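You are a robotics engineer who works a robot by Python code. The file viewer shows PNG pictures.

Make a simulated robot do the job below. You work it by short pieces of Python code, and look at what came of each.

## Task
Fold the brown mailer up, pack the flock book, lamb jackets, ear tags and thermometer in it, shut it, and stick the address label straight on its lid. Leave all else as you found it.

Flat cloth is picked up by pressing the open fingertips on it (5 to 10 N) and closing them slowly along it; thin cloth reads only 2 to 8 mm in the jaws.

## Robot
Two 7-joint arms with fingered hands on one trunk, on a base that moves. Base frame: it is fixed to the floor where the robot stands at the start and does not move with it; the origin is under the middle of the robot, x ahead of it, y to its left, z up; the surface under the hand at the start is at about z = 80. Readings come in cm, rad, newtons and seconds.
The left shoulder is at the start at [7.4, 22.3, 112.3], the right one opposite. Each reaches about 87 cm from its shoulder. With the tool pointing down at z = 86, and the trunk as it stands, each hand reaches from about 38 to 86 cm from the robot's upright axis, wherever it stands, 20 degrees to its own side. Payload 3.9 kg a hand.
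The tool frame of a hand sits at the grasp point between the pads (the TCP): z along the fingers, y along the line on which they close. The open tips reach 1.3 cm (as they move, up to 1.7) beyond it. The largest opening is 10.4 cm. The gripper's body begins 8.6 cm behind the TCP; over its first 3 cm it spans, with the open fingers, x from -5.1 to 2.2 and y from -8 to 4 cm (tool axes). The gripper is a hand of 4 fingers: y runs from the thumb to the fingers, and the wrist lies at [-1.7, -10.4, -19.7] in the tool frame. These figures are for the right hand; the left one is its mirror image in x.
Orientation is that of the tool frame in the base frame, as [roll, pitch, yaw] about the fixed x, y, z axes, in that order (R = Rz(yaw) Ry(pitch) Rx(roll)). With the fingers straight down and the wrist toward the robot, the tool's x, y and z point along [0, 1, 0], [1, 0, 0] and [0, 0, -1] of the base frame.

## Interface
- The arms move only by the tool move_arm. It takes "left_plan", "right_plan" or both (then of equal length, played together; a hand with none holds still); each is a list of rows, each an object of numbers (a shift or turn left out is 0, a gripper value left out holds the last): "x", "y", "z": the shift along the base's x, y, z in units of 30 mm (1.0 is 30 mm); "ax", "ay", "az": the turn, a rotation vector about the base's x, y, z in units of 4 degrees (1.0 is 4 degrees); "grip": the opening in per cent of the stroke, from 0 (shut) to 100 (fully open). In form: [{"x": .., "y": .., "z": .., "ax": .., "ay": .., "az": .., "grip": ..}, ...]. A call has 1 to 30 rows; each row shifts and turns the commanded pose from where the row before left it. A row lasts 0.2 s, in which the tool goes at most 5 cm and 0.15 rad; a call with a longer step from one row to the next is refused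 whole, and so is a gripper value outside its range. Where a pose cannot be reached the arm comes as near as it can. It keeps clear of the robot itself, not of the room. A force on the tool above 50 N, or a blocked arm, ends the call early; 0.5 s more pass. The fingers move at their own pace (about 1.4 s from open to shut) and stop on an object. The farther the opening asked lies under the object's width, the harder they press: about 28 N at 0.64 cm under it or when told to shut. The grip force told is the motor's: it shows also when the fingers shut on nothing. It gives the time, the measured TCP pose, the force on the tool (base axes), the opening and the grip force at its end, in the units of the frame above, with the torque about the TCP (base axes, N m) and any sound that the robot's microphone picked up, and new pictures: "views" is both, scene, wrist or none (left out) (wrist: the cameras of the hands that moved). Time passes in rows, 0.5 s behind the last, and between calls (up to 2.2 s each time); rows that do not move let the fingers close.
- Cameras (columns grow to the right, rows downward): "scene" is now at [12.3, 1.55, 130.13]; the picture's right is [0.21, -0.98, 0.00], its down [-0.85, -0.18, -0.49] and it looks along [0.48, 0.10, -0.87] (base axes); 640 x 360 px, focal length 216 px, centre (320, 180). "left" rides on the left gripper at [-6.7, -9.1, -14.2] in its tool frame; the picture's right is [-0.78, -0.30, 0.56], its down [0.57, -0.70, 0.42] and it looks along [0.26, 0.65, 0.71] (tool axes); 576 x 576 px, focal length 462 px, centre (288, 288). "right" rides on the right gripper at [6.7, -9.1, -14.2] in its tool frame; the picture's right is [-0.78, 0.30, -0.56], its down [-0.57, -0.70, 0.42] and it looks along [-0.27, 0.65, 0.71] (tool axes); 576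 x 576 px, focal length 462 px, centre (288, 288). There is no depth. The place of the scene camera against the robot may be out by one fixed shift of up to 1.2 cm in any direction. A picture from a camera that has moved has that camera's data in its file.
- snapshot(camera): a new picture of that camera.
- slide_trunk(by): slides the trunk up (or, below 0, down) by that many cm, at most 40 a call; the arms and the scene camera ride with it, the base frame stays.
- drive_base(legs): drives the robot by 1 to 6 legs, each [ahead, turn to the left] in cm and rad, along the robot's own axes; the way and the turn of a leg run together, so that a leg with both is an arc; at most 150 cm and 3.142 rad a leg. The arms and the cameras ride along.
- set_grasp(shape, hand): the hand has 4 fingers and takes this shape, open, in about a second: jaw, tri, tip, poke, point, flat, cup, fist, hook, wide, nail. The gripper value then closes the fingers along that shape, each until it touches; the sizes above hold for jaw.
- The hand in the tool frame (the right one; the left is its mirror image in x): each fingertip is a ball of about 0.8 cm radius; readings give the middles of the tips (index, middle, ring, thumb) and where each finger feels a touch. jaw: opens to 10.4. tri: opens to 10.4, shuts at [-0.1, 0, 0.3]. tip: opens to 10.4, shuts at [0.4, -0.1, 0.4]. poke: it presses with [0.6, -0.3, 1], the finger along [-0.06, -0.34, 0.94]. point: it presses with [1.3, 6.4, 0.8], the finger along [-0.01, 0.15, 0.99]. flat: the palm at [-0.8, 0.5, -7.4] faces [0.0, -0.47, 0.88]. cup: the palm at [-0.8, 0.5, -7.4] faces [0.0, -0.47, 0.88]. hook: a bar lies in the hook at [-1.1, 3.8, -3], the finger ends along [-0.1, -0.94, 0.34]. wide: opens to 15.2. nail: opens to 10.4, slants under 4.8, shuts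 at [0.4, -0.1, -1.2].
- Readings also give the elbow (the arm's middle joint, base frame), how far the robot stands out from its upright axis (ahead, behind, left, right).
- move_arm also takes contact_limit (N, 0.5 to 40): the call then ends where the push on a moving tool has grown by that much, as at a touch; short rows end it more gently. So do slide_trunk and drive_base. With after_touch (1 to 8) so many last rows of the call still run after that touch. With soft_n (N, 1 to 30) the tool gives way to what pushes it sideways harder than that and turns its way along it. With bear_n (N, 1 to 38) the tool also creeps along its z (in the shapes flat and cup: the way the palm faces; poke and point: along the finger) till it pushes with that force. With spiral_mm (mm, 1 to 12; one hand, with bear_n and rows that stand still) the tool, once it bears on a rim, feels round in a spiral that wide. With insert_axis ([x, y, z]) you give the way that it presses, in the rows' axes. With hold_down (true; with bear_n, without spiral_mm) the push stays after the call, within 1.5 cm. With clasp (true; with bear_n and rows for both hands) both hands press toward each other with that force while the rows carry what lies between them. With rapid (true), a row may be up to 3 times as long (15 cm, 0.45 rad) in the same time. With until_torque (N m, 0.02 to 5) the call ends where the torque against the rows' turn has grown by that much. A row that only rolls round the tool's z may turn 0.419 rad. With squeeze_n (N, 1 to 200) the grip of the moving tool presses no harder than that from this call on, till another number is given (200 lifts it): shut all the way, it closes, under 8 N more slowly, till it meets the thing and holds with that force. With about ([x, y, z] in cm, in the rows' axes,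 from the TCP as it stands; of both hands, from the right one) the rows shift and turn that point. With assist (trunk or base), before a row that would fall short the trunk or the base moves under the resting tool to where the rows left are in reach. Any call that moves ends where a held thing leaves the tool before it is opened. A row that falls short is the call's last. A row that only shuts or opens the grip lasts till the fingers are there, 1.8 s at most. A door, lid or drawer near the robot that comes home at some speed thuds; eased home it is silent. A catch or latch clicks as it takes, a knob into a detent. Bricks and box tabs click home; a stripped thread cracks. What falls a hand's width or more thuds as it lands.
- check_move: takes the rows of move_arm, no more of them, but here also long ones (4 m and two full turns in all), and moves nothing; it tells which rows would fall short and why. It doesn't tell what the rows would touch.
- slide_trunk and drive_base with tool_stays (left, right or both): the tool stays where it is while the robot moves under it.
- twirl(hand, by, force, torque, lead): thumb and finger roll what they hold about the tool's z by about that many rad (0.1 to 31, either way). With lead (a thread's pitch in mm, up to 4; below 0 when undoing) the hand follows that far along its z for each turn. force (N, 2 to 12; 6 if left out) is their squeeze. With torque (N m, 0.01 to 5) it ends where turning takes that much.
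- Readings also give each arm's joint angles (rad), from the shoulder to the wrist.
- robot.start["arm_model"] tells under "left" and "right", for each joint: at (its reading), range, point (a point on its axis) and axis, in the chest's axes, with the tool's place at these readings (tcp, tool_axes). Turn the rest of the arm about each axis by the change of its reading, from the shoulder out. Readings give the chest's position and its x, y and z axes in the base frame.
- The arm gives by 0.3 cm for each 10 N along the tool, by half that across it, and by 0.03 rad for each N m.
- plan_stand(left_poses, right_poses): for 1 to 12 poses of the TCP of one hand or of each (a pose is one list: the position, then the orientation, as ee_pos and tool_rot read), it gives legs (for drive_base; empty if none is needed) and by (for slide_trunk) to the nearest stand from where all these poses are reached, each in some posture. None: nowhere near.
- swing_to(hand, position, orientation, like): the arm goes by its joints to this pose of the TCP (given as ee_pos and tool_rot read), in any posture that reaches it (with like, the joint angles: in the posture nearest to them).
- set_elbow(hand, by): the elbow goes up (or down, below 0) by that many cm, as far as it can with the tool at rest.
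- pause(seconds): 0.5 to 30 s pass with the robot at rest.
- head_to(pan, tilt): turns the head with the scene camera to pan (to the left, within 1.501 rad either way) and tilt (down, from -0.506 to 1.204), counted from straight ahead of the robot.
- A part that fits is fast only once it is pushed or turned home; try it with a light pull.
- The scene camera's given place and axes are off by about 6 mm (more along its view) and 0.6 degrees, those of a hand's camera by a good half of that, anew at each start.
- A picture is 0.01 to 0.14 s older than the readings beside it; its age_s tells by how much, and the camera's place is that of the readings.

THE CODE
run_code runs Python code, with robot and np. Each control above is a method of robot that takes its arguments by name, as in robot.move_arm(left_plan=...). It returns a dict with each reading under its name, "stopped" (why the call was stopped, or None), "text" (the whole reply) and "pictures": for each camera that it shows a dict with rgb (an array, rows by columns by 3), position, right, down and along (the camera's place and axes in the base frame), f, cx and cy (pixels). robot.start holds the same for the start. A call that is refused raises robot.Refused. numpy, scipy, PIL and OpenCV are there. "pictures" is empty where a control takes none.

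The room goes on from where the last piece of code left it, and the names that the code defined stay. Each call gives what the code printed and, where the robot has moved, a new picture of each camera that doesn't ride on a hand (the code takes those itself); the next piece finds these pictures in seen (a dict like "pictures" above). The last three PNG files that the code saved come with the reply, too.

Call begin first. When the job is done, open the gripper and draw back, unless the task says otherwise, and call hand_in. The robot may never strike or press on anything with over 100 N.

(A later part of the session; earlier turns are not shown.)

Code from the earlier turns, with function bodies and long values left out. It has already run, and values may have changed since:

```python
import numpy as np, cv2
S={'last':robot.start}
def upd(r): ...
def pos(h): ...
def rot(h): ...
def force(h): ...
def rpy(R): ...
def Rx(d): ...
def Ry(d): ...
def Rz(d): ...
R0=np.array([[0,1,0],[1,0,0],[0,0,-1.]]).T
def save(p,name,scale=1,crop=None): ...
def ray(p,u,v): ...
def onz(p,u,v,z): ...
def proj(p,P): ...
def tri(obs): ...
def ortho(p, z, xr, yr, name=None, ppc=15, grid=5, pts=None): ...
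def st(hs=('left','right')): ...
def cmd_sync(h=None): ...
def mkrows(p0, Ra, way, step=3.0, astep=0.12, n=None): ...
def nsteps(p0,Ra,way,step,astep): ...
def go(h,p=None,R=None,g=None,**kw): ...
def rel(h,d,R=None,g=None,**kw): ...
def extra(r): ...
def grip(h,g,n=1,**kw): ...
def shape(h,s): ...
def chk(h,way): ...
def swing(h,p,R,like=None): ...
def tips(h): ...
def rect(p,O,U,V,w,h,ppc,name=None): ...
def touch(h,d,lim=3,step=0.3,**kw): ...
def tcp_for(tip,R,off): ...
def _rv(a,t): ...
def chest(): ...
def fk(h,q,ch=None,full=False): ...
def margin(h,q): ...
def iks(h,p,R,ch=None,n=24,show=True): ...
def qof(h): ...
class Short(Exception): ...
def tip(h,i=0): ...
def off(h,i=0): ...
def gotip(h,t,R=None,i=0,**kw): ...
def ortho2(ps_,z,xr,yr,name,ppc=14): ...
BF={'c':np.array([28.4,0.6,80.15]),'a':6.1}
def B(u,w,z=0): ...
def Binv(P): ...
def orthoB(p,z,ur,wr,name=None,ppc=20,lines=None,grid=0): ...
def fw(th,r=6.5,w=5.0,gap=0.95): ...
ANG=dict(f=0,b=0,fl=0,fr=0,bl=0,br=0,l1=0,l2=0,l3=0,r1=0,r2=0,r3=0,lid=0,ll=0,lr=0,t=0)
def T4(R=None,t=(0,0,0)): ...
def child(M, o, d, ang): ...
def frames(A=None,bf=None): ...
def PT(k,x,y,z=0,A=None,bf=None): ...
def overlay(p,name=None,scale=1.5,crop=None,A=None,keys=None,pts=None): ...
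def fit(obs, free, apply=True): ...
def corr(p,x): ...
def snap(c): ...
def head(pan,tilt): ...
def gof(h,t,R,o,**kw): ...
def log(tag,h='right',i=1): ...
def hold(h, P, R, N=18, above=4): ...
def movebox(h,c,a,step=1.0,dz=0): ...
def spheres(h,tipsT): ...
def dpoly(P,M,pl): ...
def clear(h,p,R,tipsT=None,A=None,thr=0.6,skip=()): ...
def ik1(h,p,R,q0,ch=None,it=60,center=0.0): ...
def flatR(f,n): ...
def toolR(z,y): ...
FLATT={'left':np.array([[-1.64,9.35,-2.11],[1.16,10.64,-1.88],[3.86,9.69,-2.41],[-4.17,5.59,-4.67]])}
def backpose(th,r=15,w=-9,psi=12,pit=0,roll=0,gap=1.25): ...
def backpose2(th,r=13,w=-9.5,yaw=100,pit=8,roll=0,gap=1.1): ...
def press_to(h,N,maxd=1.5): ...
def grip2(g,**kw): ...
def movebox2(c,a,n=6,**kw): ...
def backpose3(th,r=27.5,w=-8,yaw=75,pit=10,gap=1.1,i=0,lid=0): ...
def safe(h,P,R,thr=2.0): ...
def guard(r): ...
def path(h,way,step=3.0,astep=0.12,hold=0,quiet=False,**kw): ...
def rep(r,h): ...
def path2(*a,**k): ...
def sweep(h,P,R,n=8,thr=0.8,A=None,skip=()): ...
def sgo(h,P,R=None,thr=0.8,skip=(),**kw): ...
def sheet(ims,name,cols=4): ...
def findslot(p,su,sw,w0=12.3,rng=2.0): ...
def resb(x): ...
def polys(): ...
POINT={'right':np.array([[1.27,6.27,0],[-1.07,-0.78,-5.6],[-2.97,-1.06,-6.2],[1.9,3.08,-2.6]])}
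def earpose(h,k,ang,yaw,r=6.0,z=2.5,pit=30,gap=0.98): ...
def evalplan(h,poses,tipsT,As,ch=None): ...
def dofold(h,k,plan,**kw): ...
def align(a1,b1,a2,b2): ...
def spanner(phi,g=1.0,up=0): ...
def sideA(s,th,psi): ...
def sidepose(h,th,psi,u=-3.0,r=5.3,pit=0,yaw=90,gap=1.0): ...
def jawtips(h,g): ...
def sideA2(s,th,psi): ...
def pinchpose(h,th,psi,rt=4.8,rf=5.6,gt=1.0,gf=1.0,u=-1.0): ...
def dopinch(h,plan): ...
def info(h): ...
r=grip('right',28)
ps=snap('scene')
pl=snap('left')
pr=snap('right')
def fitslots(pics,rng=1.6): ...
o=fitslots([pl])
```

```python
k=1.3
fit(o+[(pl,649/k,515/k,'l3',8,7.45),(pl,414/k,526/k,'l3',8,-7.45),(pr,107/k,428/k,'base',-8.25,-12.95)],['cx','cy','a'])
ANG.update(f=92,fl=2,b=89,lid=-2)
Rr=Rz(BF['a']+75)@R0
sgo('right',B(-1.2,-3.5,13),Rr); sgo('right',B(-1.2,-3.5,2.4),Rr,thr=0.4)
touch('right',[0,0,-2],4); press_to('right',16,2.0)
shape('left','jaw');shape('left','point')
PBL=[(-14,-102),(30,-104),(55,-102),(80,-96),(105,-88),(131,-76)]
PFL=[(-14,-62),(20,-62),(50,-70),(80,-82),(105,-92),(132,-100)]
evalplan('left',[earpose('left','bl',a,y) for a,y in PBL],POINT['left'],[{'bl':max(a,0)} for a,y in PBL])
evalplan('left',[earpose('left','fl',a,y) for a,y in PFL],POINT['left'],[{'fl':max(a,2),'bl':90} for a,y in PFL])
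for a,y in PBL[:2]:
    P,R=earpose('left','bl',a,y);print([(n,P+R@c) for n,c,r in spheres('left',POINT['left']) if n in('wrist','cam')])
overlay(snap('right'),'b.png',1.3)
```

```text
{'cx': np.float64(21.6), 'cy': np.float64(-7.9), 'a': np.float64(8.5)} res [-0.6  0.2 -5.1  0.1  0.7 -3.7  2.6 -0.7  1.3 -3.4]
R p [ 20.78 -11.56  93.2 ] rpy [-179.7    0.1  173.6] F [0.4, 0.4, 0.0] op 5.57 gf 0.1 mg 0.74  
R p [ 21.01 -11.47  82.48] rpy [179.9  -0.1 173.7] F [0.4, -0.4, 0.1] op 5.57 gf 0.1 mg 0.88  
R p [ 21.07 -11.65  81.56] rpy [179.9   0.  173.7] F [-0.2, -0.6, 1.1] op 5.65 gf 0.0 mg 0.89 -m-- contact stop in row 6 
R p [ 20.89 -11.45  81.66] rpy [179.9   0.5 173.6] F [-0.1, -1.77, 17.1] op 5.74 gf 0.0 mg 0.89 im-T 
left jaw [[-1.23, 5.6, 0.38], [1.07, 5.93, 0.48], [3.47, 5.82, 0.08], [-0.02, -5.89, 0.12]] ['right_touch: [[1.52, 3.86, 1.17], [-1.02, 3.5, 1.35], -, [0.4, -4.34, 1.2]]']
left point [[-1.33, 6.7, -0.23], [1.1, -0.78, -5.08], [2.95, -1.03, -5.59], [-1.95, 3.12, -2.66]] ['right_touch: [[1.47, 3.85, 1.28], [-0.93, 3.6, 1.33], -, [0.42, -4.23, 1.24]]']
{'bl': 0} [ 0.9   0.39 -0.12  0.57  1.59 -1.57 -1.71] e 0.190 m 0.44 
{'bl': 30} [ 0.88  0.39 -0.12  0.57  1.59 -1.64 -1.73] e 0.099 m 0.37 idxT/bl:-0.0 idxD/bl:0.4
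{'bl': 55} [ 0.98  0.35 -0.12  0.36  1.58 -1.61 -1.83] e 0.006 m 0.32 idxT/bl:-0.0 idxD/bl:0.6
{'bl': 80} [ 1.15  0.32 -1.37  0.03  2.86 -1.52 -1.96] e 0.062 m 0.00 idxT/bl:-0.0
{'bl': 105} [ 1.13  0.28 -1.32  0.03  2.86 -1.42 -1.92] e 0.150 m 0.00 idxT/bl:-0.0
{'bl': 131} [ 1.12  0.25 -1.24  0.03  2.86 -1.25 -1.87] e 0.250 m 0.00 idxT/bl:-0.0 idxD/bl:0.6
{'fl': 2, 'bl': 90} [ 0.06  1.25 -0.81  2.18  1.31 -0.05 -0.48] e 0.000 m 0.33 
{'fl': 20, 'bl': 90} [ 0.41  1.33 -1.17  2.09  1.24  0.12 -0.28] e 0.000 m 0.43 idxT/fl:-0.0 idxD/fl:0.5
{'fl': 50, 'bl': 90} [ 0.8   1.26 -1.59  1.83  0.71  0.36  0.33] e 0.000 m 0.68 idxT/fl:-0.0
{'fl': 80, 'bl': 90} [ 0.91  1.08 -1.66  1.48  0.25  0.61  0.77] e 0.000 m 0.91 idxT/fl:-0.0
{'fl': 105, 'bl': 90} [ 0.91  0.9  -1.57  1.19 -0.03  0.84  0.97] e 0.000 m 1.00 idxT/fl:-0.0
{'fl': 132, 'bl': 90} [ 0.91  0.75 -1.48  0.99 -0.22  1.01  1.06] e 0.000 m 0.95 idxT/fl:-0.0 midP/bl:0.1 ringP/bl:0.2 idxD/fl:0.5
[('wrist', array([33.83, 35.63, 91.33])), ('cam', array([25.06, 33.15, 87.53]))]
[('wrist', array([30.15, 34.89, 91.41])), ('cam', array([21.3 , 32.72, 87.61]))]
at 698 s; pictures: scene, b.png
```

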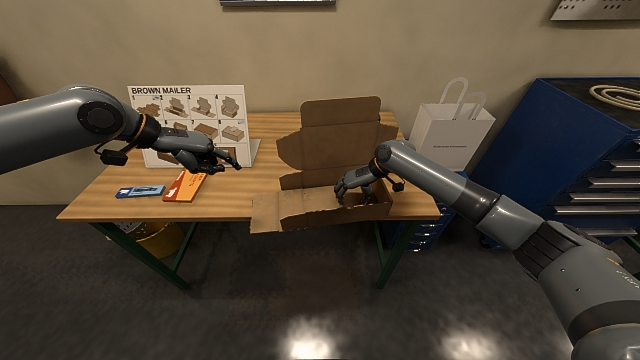

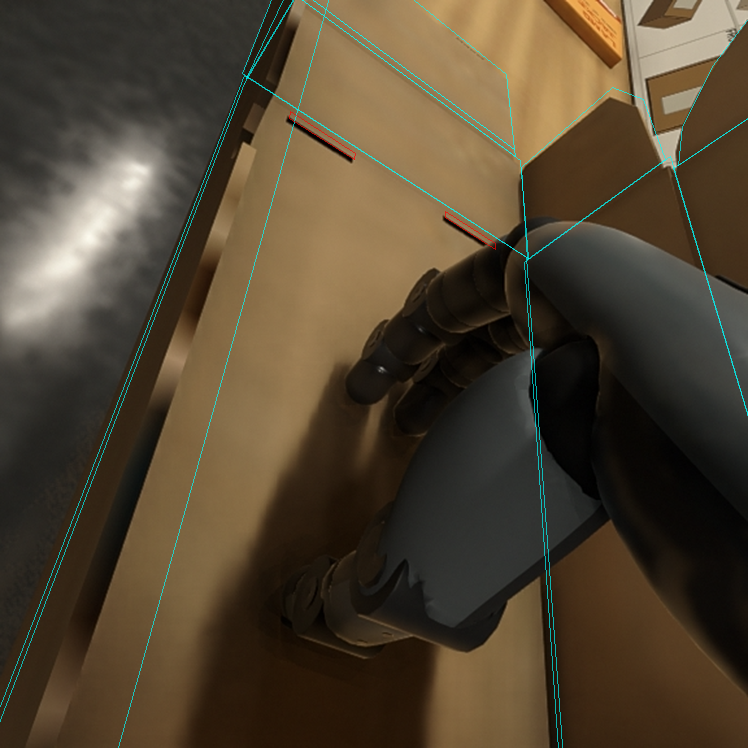

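```python
ANG.update(f=89.5)
r=upd(robot.drive_base(legs=[[6,0]],tool_stays='both')); print(r['robot x, y, heading'])
r=upd(robot.slide_trunk(by=-5,tool_stays='both')); r=upd(robot.pause(seconds=0.5))
press_to('right',15,1.0)
Rb=Rz(BF['a'])
P,R=earpose('left','bl',-14,-102)
chk('left',[(P+Rb@np.array([-2,6,8]),R),(P+Rb@np.array([0,4,1]),R),(P,R)]+[earpose('left','bl',a,y) for a,y in PBL[1:]])
sgo('left',P+Rb@np.array([-2,6,8]),R); sgo('left',P+Rb@np.array([0,4,1]),R); sgo('left',P,R,thr=0.3,contact_limit=3)
dofold('left','bl',[(10,-103)]+PBL[1:])
ANG['bl']=131
overlay(snap('right'),'a.png',1.3)
dofold('left','bl',[(105,-88),(85,-94),(65,-100)])
ANG['bl']=90
overlay(snap('right'),'b.png',1.3)
```

```text
[-32.23, 0.19, 0.008]
R p [ 21.13 -11.27  81.57] rpy [179.9   0.9 173.9] F [-3.44, -0.11, 16.28] op 5.72 gf 0.1 mg 0.64 -m-T 
every row is in reach
left fingertips at the last pose, as now bent (base frame): [[23.4, 1.7, 82.7], [22.3, 10.8, 84.0], [23.9, 11.9, 84.4], [21.4, 5.3, 83.3]]
L p [28.59 22.36 87.49] rpy [150.2  -0.3  -3.7] F [-0.4, -0.6, -0.9] op 9.61 gf 0.0 mg 0.49  
L p [30.44 20.88 80.52] rpy [150.1   0.2  -3.7] F [-0.5, 0.0, -0.8] op 9.61 gf 0.1 mg 0.42  
L p [30.76 17.13 79.32] rpy [150.2   0.1  -3.2] F [-0.3, 0.7, -0.6] op 9.61 gf 0.0 mg 0.51  
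10 [ 8.17 18.63  2.5 ] [0.73, -0.09, -0.23] [-3.63, -1.35, 16.76] [1, 0, 0, 0] None []
30 [ 5.82 18.1   2.57] [0.88, 0.53, 0.07] [-0.26, -0.76, 16.0] [1, 0, 0, 0] None []
55 [ 3.94 16.84  2.53] [0.97, 0.7, 0.17] [0.16, 1.31, 16.18] [1, 0, 0, 0] None []
80 [ 2.36 14.77  2.53] [0.69, 0.77, 0.15] [0.05, 1.87, 15.77] [1, 0, 0, 0] None []
105 [ 1.92 11.83  2.72] [-0.34, 0.49, 0.06] [0.71, 1.4, 15.45] [1, 0, 0, 0] None []
131 [3.02 9.24 2.59] [-0.9, 0.72, -0.68] [0.23, 1.38, 15.82] [1, 0, 0, 0] None []
105 [ 2.16 11.83  2.67] [-0.17, 0.43, 0.33] [0.38, 1.38, 15.67] [1, 0, 0, 0] None []
85 [ 2.17 14.09  2.55] [-0.19, 0.36, 0.11] [0.32, 2.0, 15.84] [] None []
65 [ 3.49 15.93  2.5 ] [0.17, -0.01, 0.2] [-0.05, 1.72, 15.49] [] None []
at 723 s; pictures: scene, a.png, b.png
```

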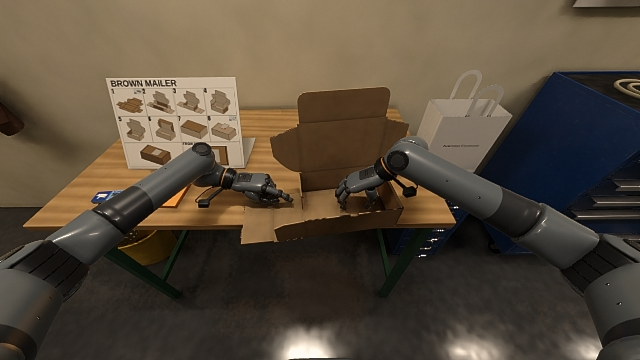

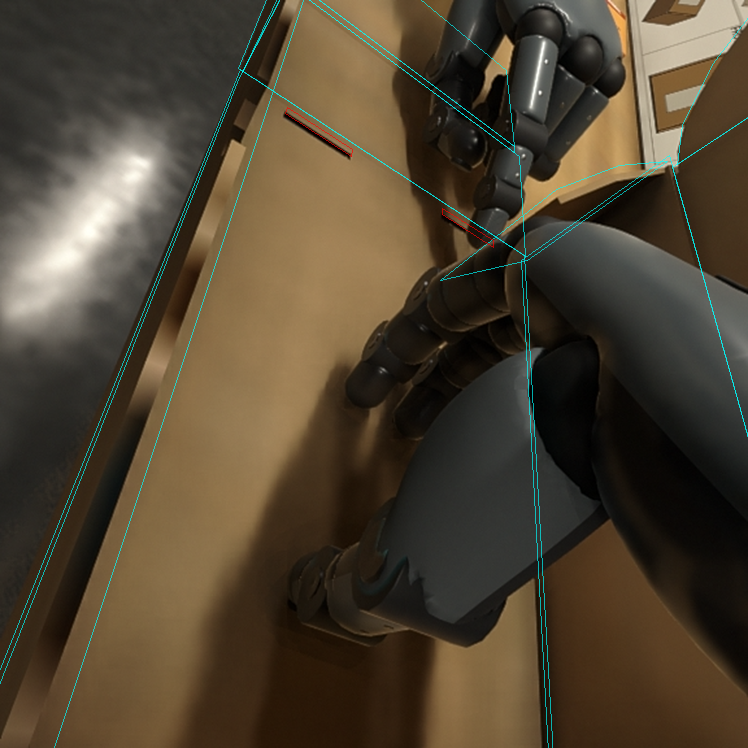

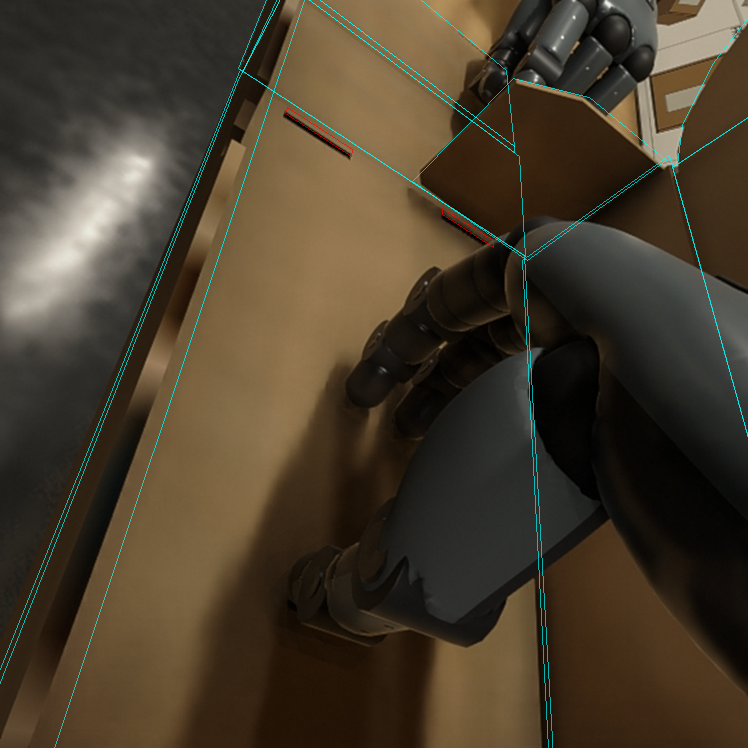

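```python
ANG.update(f=89)
P,R=earpose('left','fl',-14,-62)
sgo('left',pos('left')+Rb@np.array([0,9,2]),thr=0.2)
chk('left',[(P+Rb@np.array([0,7,2]),R),(P,R)]+[earpose('left','fl',a,y) for a,y in PFL[1:]])
sgo('left',P+Rb@np.array([0,7,2]),R,thr=0.3)
sgo('left',P,R,thr=0.3,contact_limit=3)
dofold('left','fl',PFL[1:])
ANG['fl']=132
dofold('left','fl',[(105,-92),(85,-84),(62,-75)])
ANG['fl']=90
overlay(snap('right'),'b.png',1.3)
sgo('left',pos('left')+Rb@np.array([0,9,3]),thr=0.2)
sgo('left',B(-4,34,14),Rz(BF['a']-82)@Ry(-22)@R0)
overlay(snap('left'),'a.png',1.3)
shape('left','jaw');shape('left','flat')
SPL=[((0,0),dict(gap=2.6,r=11.5,u=-4)),((0,0),dict(gap=2.6,r=5,u=-4)),((25,0),dict(gap=1.2,u=-3.5)),((65,0),dict(u=-3)),((90,0),dict(u=-3,pit=5)),((90,60),dict(u=-2.5,pit=22,r=5.8)),((90,100),dict(u=-2.5,pit=36,r=6))]
evalplan('left',[sidepose('left',*a,**kw) for a,kw in SPL],FLATT['left'],[sideA(1,*a) for a,kw in SPL])
for a,kw in SPL[:3]:
    P,R=sidepose('left',*a,**kw);print([(n,P+R@c) for n,c,r in spheres('left',FLATT['left']) if n in('wrist','ringT','ringK')])
```

```text
L p [22.47 22.67 81.47] rpy [149.8  -0.3  -1.8] F [0.8, -0.4, -0.4] op 9.61 gf 0.1 mg 0.52  
every row is in reach
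left fingertips at the last pose, as now bent (base frame): [[17.2, 0.8, 82.7], [19.8, 9.5, 84.1], [21.8, 9.9, 84.5], [16.8, 4.9, 83.4]]
L p [ 5.31 20.52 81.58] rpy [150.1  -0.1  36.8] F [0.6, -1.4, 0.2] op 9.61 gf 0.2 mg 0.14  
L p [ 6.01 13.53 79.22] rpy [150.1   0.   36.7] F [0.4, 0.4, -0.8] op 9.61 gf 0.0 mg 0.08  
20 [-7.15 18.45  2.58] [-1.23, 0.08, -0.14] [0.57, 1.82, 15.63] [1, 0, 0, 0] None []
50 [-4.16 17.15  2.55] [-0.46, 0.31, 0.35] [0.22, 1.16, 15.64] [1, 0, 0, 0] None []
80 [-2.72 14.67  2.74] [-0.58, 0.62, -0.43] [-0.07, 1.45, 15.69] [1, 0, 0, 0] None []
105 [-1.97 11.74  2.47] [-0.16, 0.79, 0.14] [0.08, 1.31, 15.69] [1, 0, 0, 0] None []
132 [-3.18  9.47  2.39] [0.07, 0.86, -0.32] [-0.06, 1.52, 16.08] [1, 0, 0, 0] None []
105 [-2.15 11.9   2.66] [0.06, 0.31, 0.27] [0.09, 1.9, 15.28] [1, 0, 0, 0] None []
85 [-2.33 13.95  2.62] [0.04, -0.07, -0.18] [-0.07, 1.43, 15.61] [] None []
62 [-3.35 16.22  2.58] [-0.02, 0.11, 0.13] [0.19, 1.81, 15.78] [] None []
L p [13.42 22.1  82.51] rpy [150.1   0.   23.6] F [0.0, 0.0, 0.2] op 0.01 gf 0.0 mg 0.34  
L p [12.81 25.   94.32] rpy [157.9   0.1  16.8] F [0.2, -0.3, -0.3] op 0.01 gf 0.0 mg 0.40  
left jaw [[-1.19, 5.6, 0.45], [1.06, 5.07, 0.51], [3.37, 5.16, 0.14], [-0.19, -5.23, 0.35]] ['right_touch: [[1.56, 3.76, 1.2], -, -, [0.41, -3.85, 1.29]]']
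left flat [[-1.57, 9.14, -1.75], [1.2, 10.39, -1.66], [3.8, 9.39, -2.13], [-5.0, 4.98, -4.34]] ['right_touch: [[1.47, 3.69, 1.23], -, -, [0.34, -3.73, 1.28]]']
{'l1': 0, 'l2': 0, 'l3': 0} [-0.04  0.91 -0.08  1.48  2.07 -1.41 -1.66] e 0.000 m 0.60 ringT/table:-3.3
{'l1': 0, 'l2': 0, 'l3': 0} [-0.05  0.82 -0.1   1.63  1.95 -1.32 -1.54] e 0.000 m 0.69 ringT/table:-3.3 ringD/table:-2.1 ringP/table:-1.6 ringD/l3:-0.0 idxD/l3:0.2
{'l1': 25, 'l2': 0, 'l3': 0} [-0.07  0.89  0.    1.81  1.99 -1.33 -1.36] e 0.000 m 0.68 ringD/l3:0.1 midT/l3:0.2 idxD/l3:0.3
{'l1': 65, 'l2': 0, 'l3': 0} [ 0.    0.92 -0.01  2.03  1.95 -1.24 -1.08] e 0.000 m 0.48 midT/l3:0.0
{'l1': 90, 'l2': 0, 'l3': 0} [ 0.14  0.97 -0.16  2.14  1.81 -1.14 -0.85] e 0.000 m 0.37 midT/l3:0.0
{'l1': 90, 'l2': 60, 'l3': 0} [ 0.53  1.05 -0.53  2.19  1.56 -1.15 -0.47] e 0.000 m 0.32 midT/l3:0.0
{'l1': 90, 'l2': 90, 'l3': 10} [ 0.82  1.05 -0.85  2.16  1.46 -1.21 -0.28] e 0.000 m 0.36 midT/l3:-0.0 idxT/l3:0.2 ringT/l3:0.5
[('ringT', array([15.2 , 25.99, 77.57])), ('ringK', array([13.52, 34.17, 78.79])), ('wrist', array([ 9.25, 51.24, 83.41]))]
[('ringT', array([16.16, 19.56, 77.57])), ('ringK', array([14.48, 27.74, 78.79])), ('wrist', array([10.21, 44.81, 83.41]))]
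[('ringT', array([16.73, 19.11, 85.13])), ('ringK', array([15.05, 27.28, 86.35])), ('wrist', array([10.78, 44.36, 90.96]))]
at 748 s; pictures: scene, b.png, a.png
```

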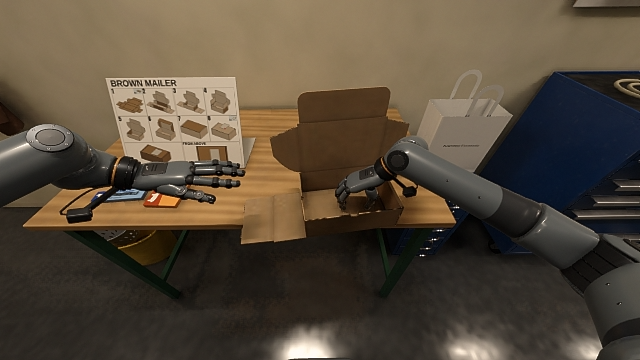

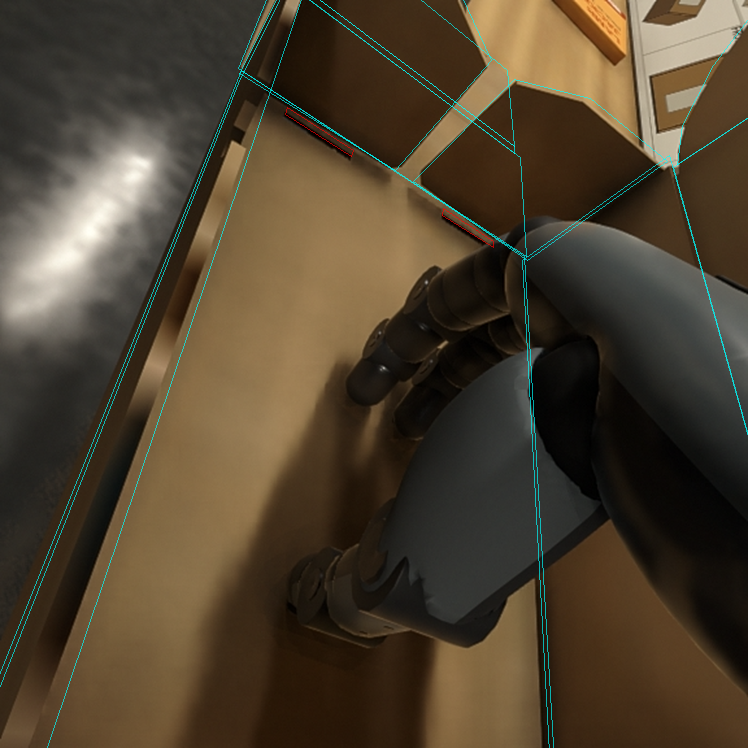

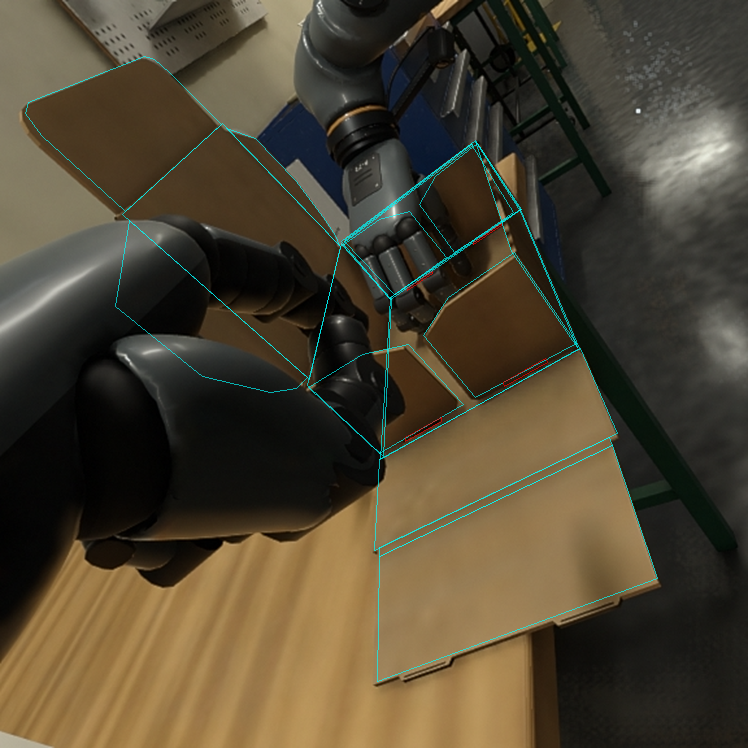

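```python
p=snap('scene'); overlay(p,'/workdir/a.png',2)
st(); print(BF,ANG)
```

```text
left p [12.82 25.   94.27] rpy [157.9   0.2  16.8] F [0.8, 0.0, -0.3] open 0.0 gf 0.1 q [-0.15  1.58  0.13  2.09  2.46 -0.92 -1.12] elb [-23.85  51.2  114.23]
right p [ 21.32 -11.22  81.61] rpy [-179.8    1.   173.8] F [-0.1, 1.9, 15.3] open 5.35 gf 0.4 q [ 0.66  0.95 -0.75  1.87  1.51 -1.13 -0.67] elb [ -6.84 -42.45 101.63]
t 747.8 stopped None
{'c': array([21.57, -7.88, 80.15]), 'a': np.float64(8.490423162419331)} {'f': 89, 'b': 89, 'fl': 90, 'fr': 90, 'bl': 90, 'br': 90, 'l1': 0, 'l2': 0, 'l3': 0, 'r1': 89, 'r2': 91, 'r3': 90, 'lid': -2, 'll': 0, 'lr': -9, 't': 0}
at 748 s; pictures: a.png
```

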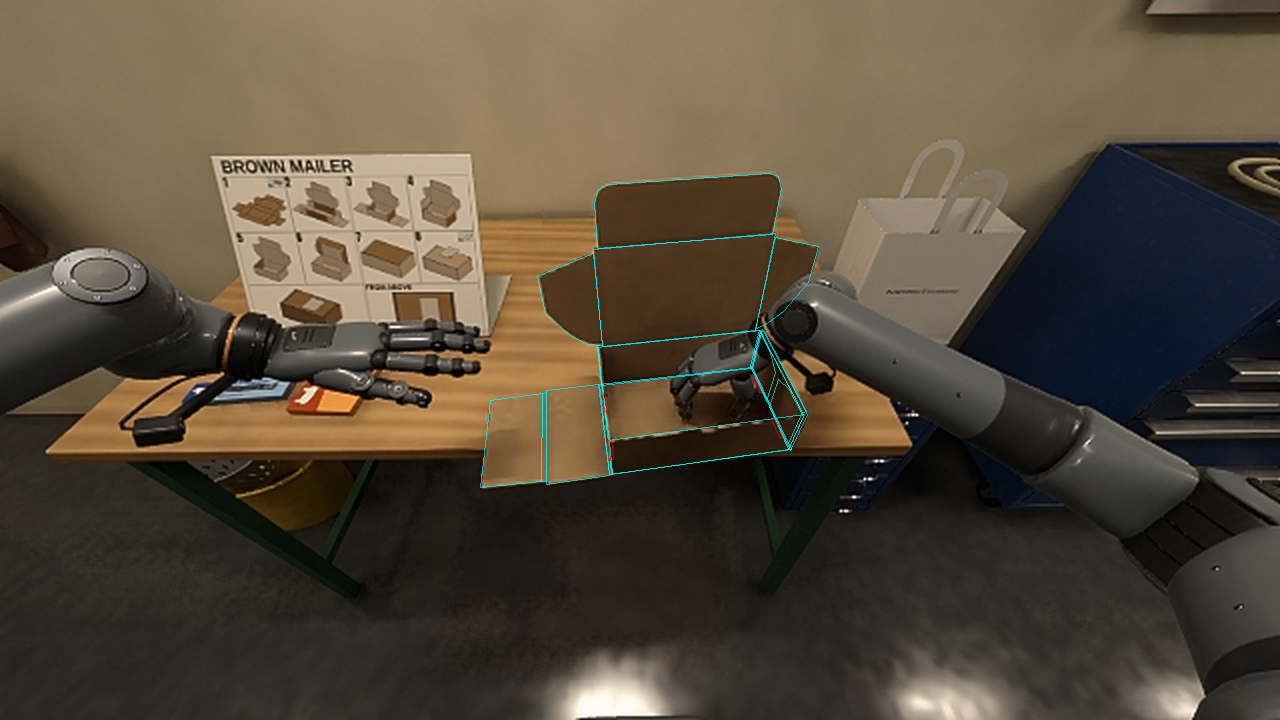

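```python
h='left'
plan=[((0,0),dict(u=-5.8,r=11.5,gap=-8)),((0,0),dict(u=-5.8,r=11.5,gap=2.6)),((0,0),dict(u=-5.8,r=5.0,gap=2.6)),
((12,0),dict(u=-5.8,r=5,gap=1.5)),((25,0),dict(u=-5.0,r=5,gap=1.2)),((45,0),dict(u=-3.5,r=5)),((65,0),dict(u=-3,r=5)),((80,0),dict(u=-3,r=5)),((90,0),dict(u=-3,r=5,pit=5)),
((90,20),dict(u=-2.5,r=5.3,pit=10)),((90,40),dict(u=-2.5,r=5.6,pit=15)),((90,60),dict(u=-2.5,r=5.8,pit=22)),((90,80),dict(u=-2.5,r=6,pit=28)),((90,100),dict(u=-2.5,r=6,pit=36))]
poses=[sidepose(h,*a,**kw) for a,kw in plan]
evalplan(h,poses,FLATT[h],[sideA(1,*a) for a,kw in plan])
for P,R in poses[:4]:
    print(P, np.round(P+FLATT[h]@R.T,1).tolist())
print(np.array(S['last']['left_fingertips']))
```

```text
{'l1': 0, 'l2': 0, 'l3': 0} [-0.21  1.03  0.17  1.8   2.16 -1.42 -1.43] e 0.000 m 0.59 
{'l1': 0, 'l2': 0, 'l3': 0} [-0.11  0.88 -0.01  1.55  2.03 -1.43 -1.64] e 0.000 m 0.58 
{'l1': 0, 'l2': 0, 'l3': 0} [-0.11  0.81 -0.07  1.69  1.94 -1.32 -1.53] e 0.000 m 0.69 ringD/l3:-0.0 idxD/l3:0.6
{'l1': 12, 'l2': 0, 'l3': 0} [-0.14  0.86 -0.01  1.8   1.97 -1.32 -1.44] e 0.000 m 0.69 ringD/l3:-0.4 idxD/l3:0.3 midD/l3:0.5 midT/l3:0.5
{'l1': 25, 'l2': 0, 'l3': 0} [-0.13  0.89  0.02  1.87  1.98 -1.32 -1.35] e 0.000 m 0.64 ringD/l3:0.0 midT/l3:0.2 idxD/l3:0.3
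{'l1': 45, 'l2': 0, 'l3': 0} [-0.06  0.91  0.02  1.94  1.98 -1.29 -1.21] e 0.000 m 0.57 midT/l3:0.0
{'l1': 65, 'l2': 0, 'l3': 0} [ 0.    0.91 -0.02  2.03  1.94 -1.24 -1.08] e 0.000 m 0.49 midT/l3:0.0
{'l1': 80, 'l2': 0, 'l3': 0} [ 0.06  0.9  -0.08  2.08  1.88 -1.19 -0.99] e 0.000 m 0.43 midT/l3:-0.0
{'l1': 90, 'l2': 0, 'l3': 0} [ 0.14  0.96 -0.16  2.14  1.8  -1.14 -0.86] e 0.000 m 0.37 midT/l3:0.0
{'l1': 90, 'l2': 20, 'l3': 0} [ 0.26  1.01 -0.26  2.16  1.74 -1.12 -0.73] e 0.000 m 0.35 midT/l3:0.0
{'l1': 90, 'l2': 40, 'l3': 0} [ 0.38  1.04 -0.39  2.18  1.66 -1.11 -0.6 ] e 0.000 m 0.33 midT/l3:0.0
{'l1': 90, 'l2': 60, 'l3': 0} [ 0.54  1.06 -0.54  2.19  1.57 -1.13 -0.47] e 0.000 m 0.32 midT/l3:0.0
{'l1': 90, 'l2': 80, 'l3': 0} [ 0.68  1.07 -0.7   2.18  1.51 -1.15 -0.37] e 0.000 m 0.33 midT/l3:0.0 idxT/l3:0.5
{'l1': 90, 'l2': 90, 'l3': 10} [ 0.85  1.07 -0.88  2.16  1.47 -1.18 -0.28] e 0.000 m 0.35 midT/l3:-0.0 idxT/l3:0.2 ringT/l3:0.5
[ 8.51 32.49 81.49] [[8.0, 25.1, 87.7], [10.9, 24.2, 88.2], [13.4, 25.7, 88.2], [4.8, 29.2, 88.2]]
[ 8.51 32.49 70.89] [[8.0, 25.1, 77.1], [10.9, 24.2, 77.6], [13.4, 25.7, 77.6], [4.8, 29.2, 77.6]]
[ 9.47 26.07 70.89] [[8.9, 18.6, 77.1], [11.9, 17.8, 77.6], [14.4, 19.3, 77.6], [5.7, 22.7, 77.6]]
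[ 9.47 26.07 74.94] [[8.9, 18.6, 81.2], [11.9, 17.8, 81.6], [14.4, 19.3, 81.6], [5.7, 22.7, 81.7]]
[[-1.57  9.14 -1.75]
 [ 1.2  10.39 -1.66]
 [ 3.8   9.39 -2.13]
 [-5.    4.98 -4.34]]
at 748 s; pictures: none, as the robot has not moved
```

```python
h='left'
press_to('right',18)
P,R=poses[0]; go(h,P,R,step=2)
P,R=poses[1]; go(h,P,R,step=1.0,contact_limit=4); log('under',h)
P,R=sidepose(h,0,0,u=-5.8,r=5.0,gap=3.0); go(h,P,R,step=1.0,contact_limit=4); log('in',h)
p=snap('scene'); overlay(p,'/workdir/a.png',3,crop=(180,100,460,290))
```

```text
R p [ 21.34 -11.21  81.61] rpy [-179.7    0.7  173.9] F [-1.2, 1.6, 17.58] op 5.38 gf 0.1 mg 0.64 i--T 
L p [ 8.47 32.66 81.46] rpy [152.2  -0.1   8.4] F [0.6, -0.4, -0.1] op 0.0 gf 0.1 mg 0.44  
L p [ 8.55 32.36 70.84] rpy [152.1  -0.2   8.4] F [1.0, 0.0, 0.3] op 0.0 gf 0.0 mg 0.61  
under [-5.87 33.36 -2.7 ] [1.0, 0.0, 0.3] [-1.2, 1.8, 16.5] [] None []
L p [ 9.43 26.11 70.5 ] rpy [151.6   0.4   8.3] F [0.3, -0.1, -0.1] op 0.0 gf 0.1 mg 0.67  
in [-5.88 27.1  -2.99] [0.3, -0.1, -0.1] [-0.5, 1.4, 17.0] [] None []
at 759 s; pictures: scene, a.png
```

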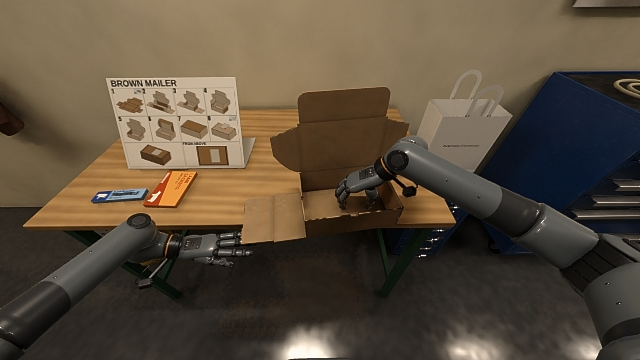

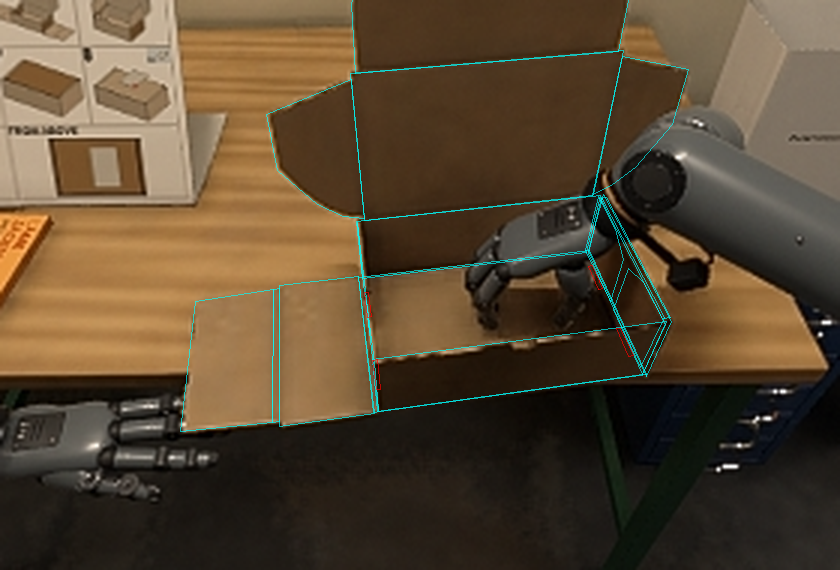

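```python
h='left'
for a,kw in [((5,0),dict(u=-5.8,r=5,gap=1.8)),((12,0),dict(u=-5.8,r=5,gap=1.5)),((25,0),dict(u=-5.0,r=5,gap=1.2)),((45,0),dict(u=-3.5,r=5))]:
    P,R=sidepose(h,*a,**kw); go(h,P,R,step=0.8,hold=3,quiet=True); log(a,h)
ANG.update(sideA(1,45,0))
p=snap('scene'); overlay(p,'/workdir/a.png',3,crop=(180,100,460,290))
```

```text
(5, 0) [-5.91 27.1  -0.55] [0.05, 0.05, -0.14] [-0.91, 1.86, 17.37] [] None []
(12, 0) [-5.93 27.01  1.46] [-0.01, 0.49, -0.46] [-0.62, 1.55, 17.37] [0, 1, 0, 0] None []
(25, 0) [-4.88 26.01  4.91] [-0.17, 0.41, -0.83] [-0.78, 1.76, 17.15] [0, 1, 0, 0] None []
(45, 0) [-3.71 23.73  8.78] [-0.12, 0.35, -0.89] [-0.59, 1.5, 17.49] [0, 1, 0, 0] None []
at 766 s; pictures: scene, a.png
```

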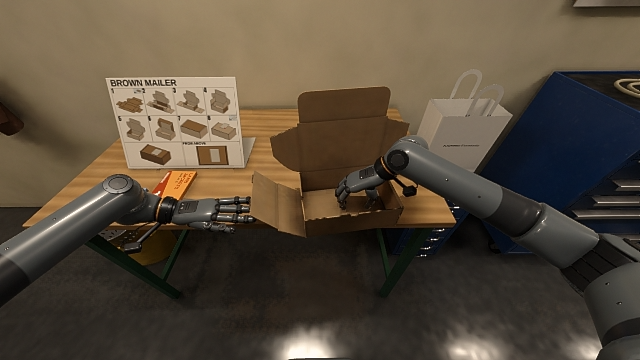

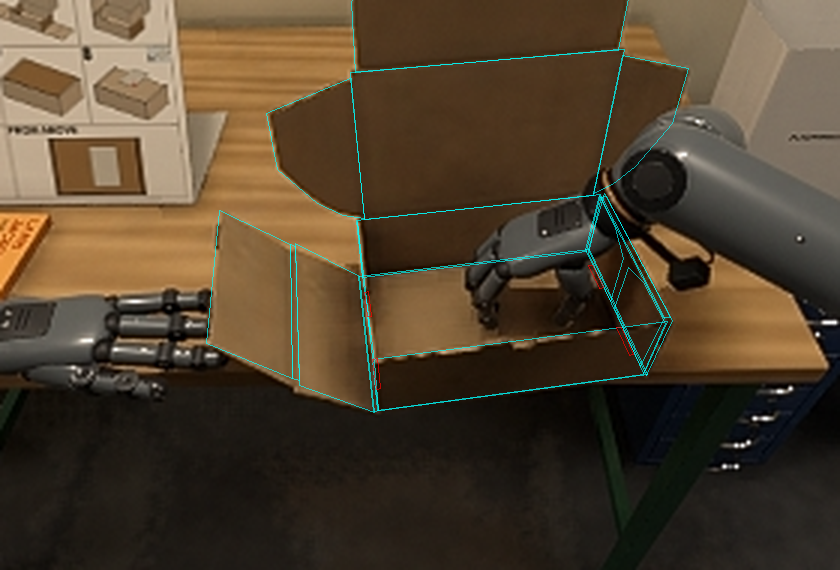

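```python
for a,kw in [((58,0),dict(u=-3,r=5)),((68,0),dict(u=-3,r=5)),((80,0),dict(u=-3,r=5))]:
    P,R=sidepose(h,*a,**kw); go(h,P,R,step=0.8,hold=3,quiet=True); log(a,h)
ANG.update(sideA(1,80,0))
p=snap('scene'); overlay(p,'/workdir/a.png',3,crop=(180,100,460,290))
save(snap('left'),'/workdir/b.png',1.3)
```

```text
(58, 0) [-3.12 21.15 11.63] [0.64, 0.91, -0.37] [-1.11, 1.77, 17.32] [0, 1, 0, 0] None []
(68, 0) [-2.93 19.3  12.32] [-0.1, 0.83, -0.92] [-1.12, 1.75, 17.43] [0, 1, 0, 0] None []
(80, 0) [-3.17 16.28 14.03] [-0.2, 0.49, -0.31] [-0.62, 1.38, 17.27] [0, 1, 0, 0] None []
at 771 s; pictures: scene, a.png, b.png
```

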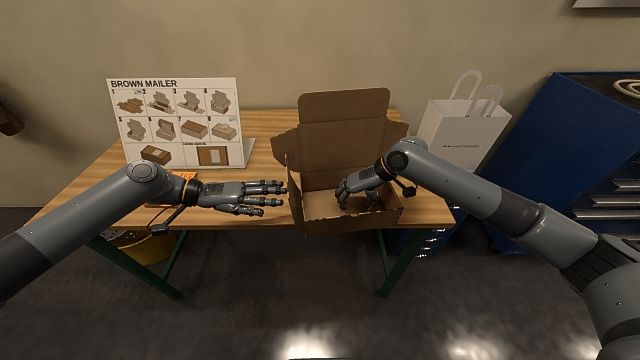

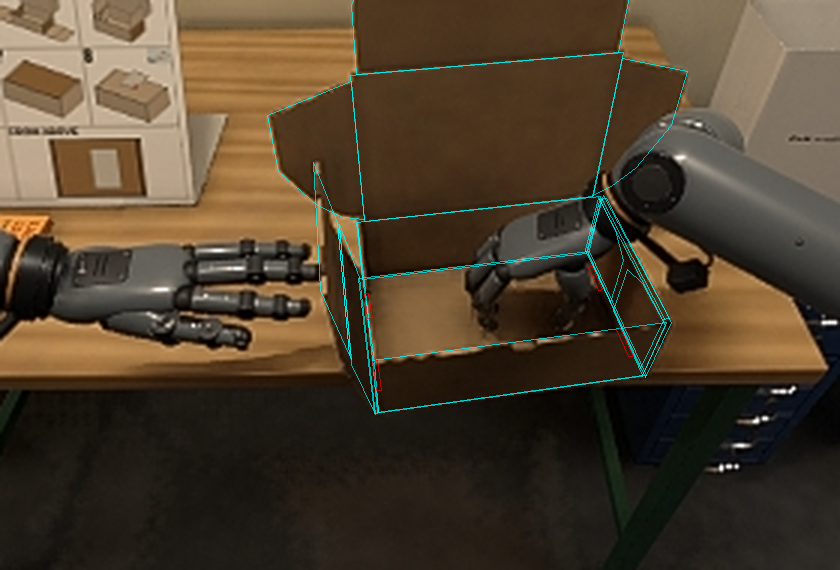

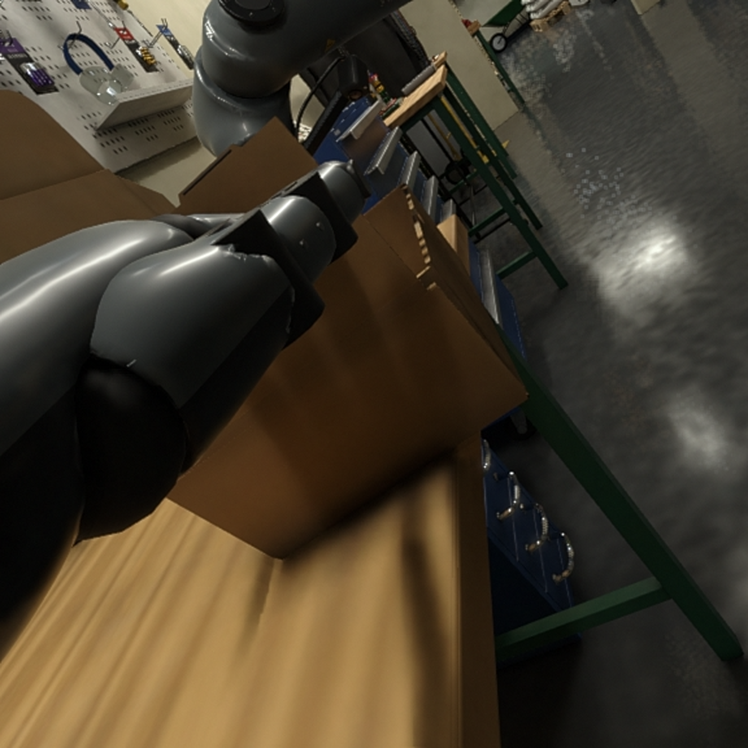

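```python
def hh(Pl,Rl,Tl,Pr=None,Rr=None,Tr=None):
    Pr=pos('right') if Pr is None else Pr;Rr=rot('right') if Rr is None else Rr;Tr=S['last']['right_fingertips'] if Tr is None else Tr
    a=[(n,Pl+Rl@c,r) for n,c,r in spheres('left',Tl)];b=[(n,Pr+Rr@c,r) for n,c,r in spheres('right',Tr)]
    return min((round(float(np.linalg.norm(p-q)-r-s),1),n,m) for n,p,r in a for m,q,s in b)
seq=[((90,0),dict(u=-3,r=5,pit=5)),((90,20),dict(u=-2.5,r=5.3,pit=10)),((90,40),dict(u=-2.5,r=5.6,pit=15)),((90,60),dict(u=-2.5,r=5.8,pit=22)),((90,80),dict(u=-2.5,r=6,pit=28)),((90,100),dict(u=-2.5,r=6,pit=36))]
for a,kw in seq:
    P,R=sidepose(h,*a,**kw); print(a,hh(P,R,FLATT[h]),clear('right',pos('right'),rot('right'),A=sideA(1,*a),thr=1.5))
for a,kw in seq[:3]:
    P,R=sidepose(h,*a,**kw); go(h,P,R,step=0.6,astep=0.05,hold=3,quiet=True); log(a,h)
ANG.update(sideA(1,90,40))
p=snap('scene'); overlay(p,'/workdir/a.png',3,crop=(180,100,460,290))
```

```text
(90, 0) (12.7, 'midT', 'idxK') midT/base:0.1 idxT/base:0.1 thT/base:0.2 ringT/base:0.4 midT/table:0.4 idxT/table:0.4 thT/table:0.5 ringT/table:0.7
(90, 20) (10.9, 'midT', 'idxK') midT/base:0.1 idxT/base:0.1 thT/base:0.2 ringT/base:0.4 midT/table:0.4 idxT/table:0.4 thT/table:0.5 ringT/table:0.7
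(90, 40) (8.7, 'midT', 'idxK') midT/base:0.1 idxT/base:0.1 thT/base:0.2 ringT/base:0.4 midT/table:0.4 idxT/table:0.4 thT/table:0.5 ringT/table:0.7
(90, 60) (6.5, 'midT', 'idxK') midT/base:0.1 idxT/base:0.1 thT/base:0.2 ringT/base:0.4 midT/table:0.4 idxT/table:0.4 thT/table:0.5 ringT/table:0.7
(90, 80) (4.7, 'midT', 'idxK') midT/base:0.1 idxT/base:0.1 thT/base:0.2 ringT/base:0.4 midT/table:0.4 idxT/table:0.4 thT/table:0.5 ringT/table:0.7
(90, 100) (3.4, 'midT', 'idxP') midT/base:0.1 idxT/base:0.1 thT/base:0.2 ringT/base:0.4 midT/table:0.4 idxT/table:0.4 thT/table:0.5 ringT/table:0.7 idxP/l3:1.5
(90, 0) [-2.98 14.11 14.02] [0.01, 0.6, 0.15] [-0.82, 1.99, 17.38] [0, 1, 0, 0] None []
(90, 20) [-2.78 11.81 14.12] [-0.09, 1.05, -0.17] [-0.77, 1.65, 17.38] [0, 1, 0, 0] None []
(90, 40) [-2.43  9.81 14.04] [-0.54, 2.03, 0.27] [-0.68, 1.54, 17.62] [0, 1, 0, 0] None []
at 776 s; pictures: scene, a.png
```

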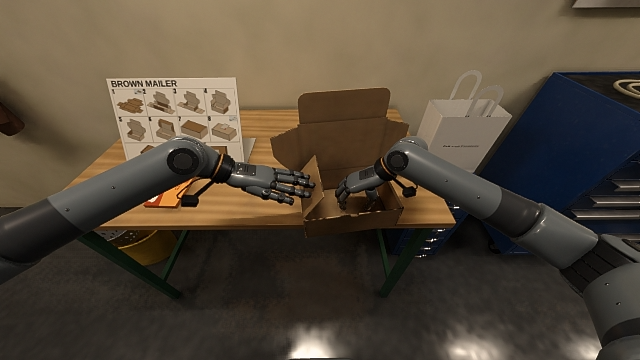

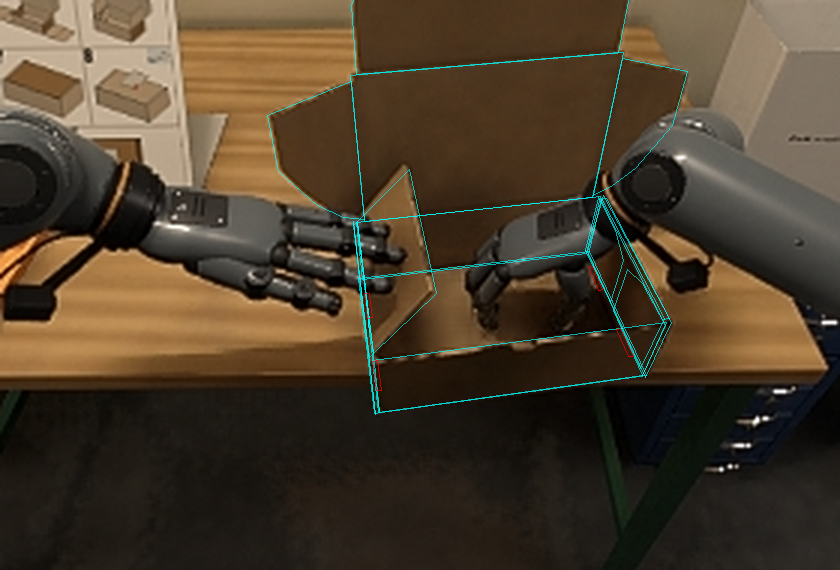

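```python
for a,kw in seq[3:]:
    P,R=sidepose(h,*a,**kw); go(h,P,R,step=0.6,astep=0.05,hold=3,quiet=True); log(a,h)
ANG.update(sideA(1,90,100))
p=snap('scene'); overlay(p,'/workdir/a.png',3,crop=(180,100,460,290))
```

```text
(90, 60) [-2.42  7.65 12.62] [0.24, 2.09, 1.05] [-0.64, 1.74, 17.21] [0, 1, 0, 0] None []
(90, 80) [-2.58  6.69 10.12] [0.09, 1.09, 1.68] [-0.52, 2.09, 17.33] [0, 1, 0, 0] None []
(90, 100) [-2.49  5.94  8.59] [-0.39, 0.59, 1.77] [-0.58, 1.81, 17.35] [1, 1, 0, 0] None []
at 781 s; pictures: scene, a.png
```

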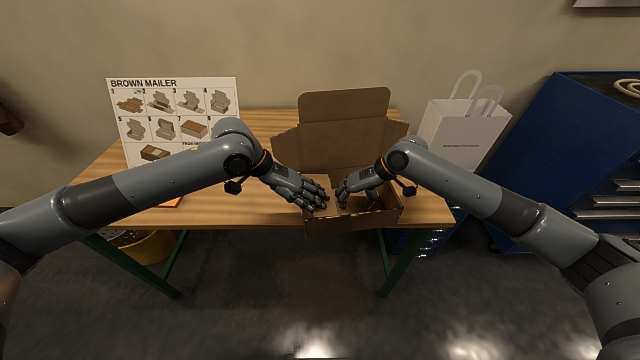

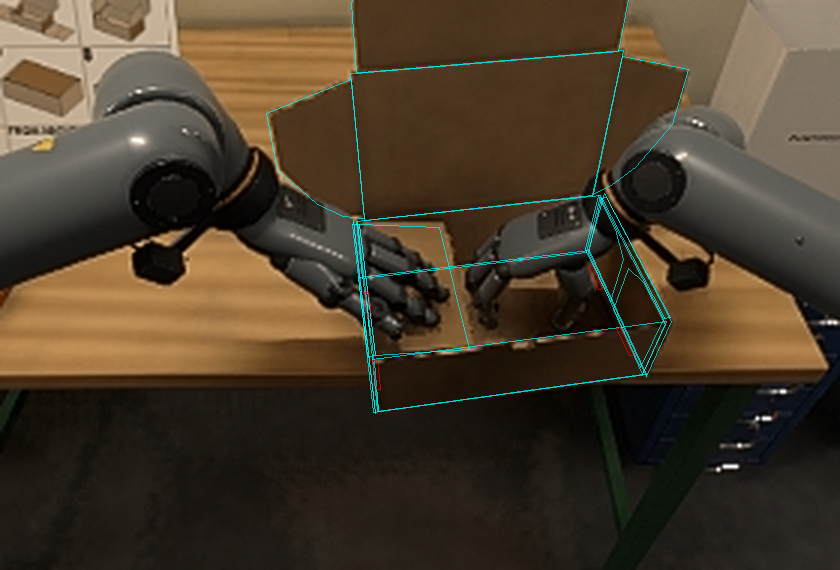

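```python
for a,kw in [((90,75),dict(u=-2.5,r=6,pit=28)),((88,50),dict(u=-2.5,r=5.8,pit=22)),((75,50),dict(u=-2.5,r=5.8,pit=18)),((60,45),dict(u=-2.5,r=5.8,pit=14)),((45,35),dict(u=-2.5,r=5.8,pit=10))]:
    P,R=sidepose(h,*a,**kw); go(h,P,R,step=1.0,astep=0.06,hold=2,quiet=True); log(a,h)
rel(h,Rz(BF['a'])@np.array([0,7,5.]),step=1.5)
print(pos(h),tips(h))
ANG.update(sideA2(1,62,68))
p=snap('scene'); overlay(p,'/workdir/a.png',3,crop=(180,100,460,290))
pl=snap('left'); overlay(pl,'/workdir/b.png',1.3)
P,R,g=pinchpose(h,62,72,gt=2.5,gf=2.5,rt=6,rf=6.5); print(P,R,g)
```

```text
(90, 75) [-2.67  6.8  10.77] [-0.02, 0.07, 0.94] [-0.32, 1.83, 17.35] [0, 1, 0, 0] None []
(88, 50) [-2.74  9.39 13.1 ] [-0.2, 0.58, 0.41] [-0.3, 1.84, 17.06] [0, 1, 0, 0] None []
(75, 50) [-2.29 12.35 13.37] [-0.22, 0.02, 0.1] [-0.56, 1.69, 17.03] [] None []
(60, 45) [-2.51 16.5  13.85] [0.29, 0.54, 0.03] [-0.54, 1.56, 17.23] [] None []
(45, 35) [-2.64 21.1  11.99] [-0.22, 0.34, 0.15] [-0.29, 1.67, 16.9] [] None []
L p [12.31 28.54 91.99] rpy [162.1   0.    8.6] F [-0.1, 0.3, -0.6] op 0.0 gf 0.1 mg 0.41  
[12.31 28.54 91.99] [[11.9  20.13 96.77]
 [14.81 19.48 97.1 ]
 [17.47 20.61 97.22]
 [ 8.87 24.09 98.13]]
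[18.2   7.95 89.53] [[ 0.99  0.05  0.14]
 [ 0.15 -0.36 -0.92]
 [ 0.    0.93 -0.36]] 90.63460947281979
at 790 s; pictures: scene, a.png, b.png
```

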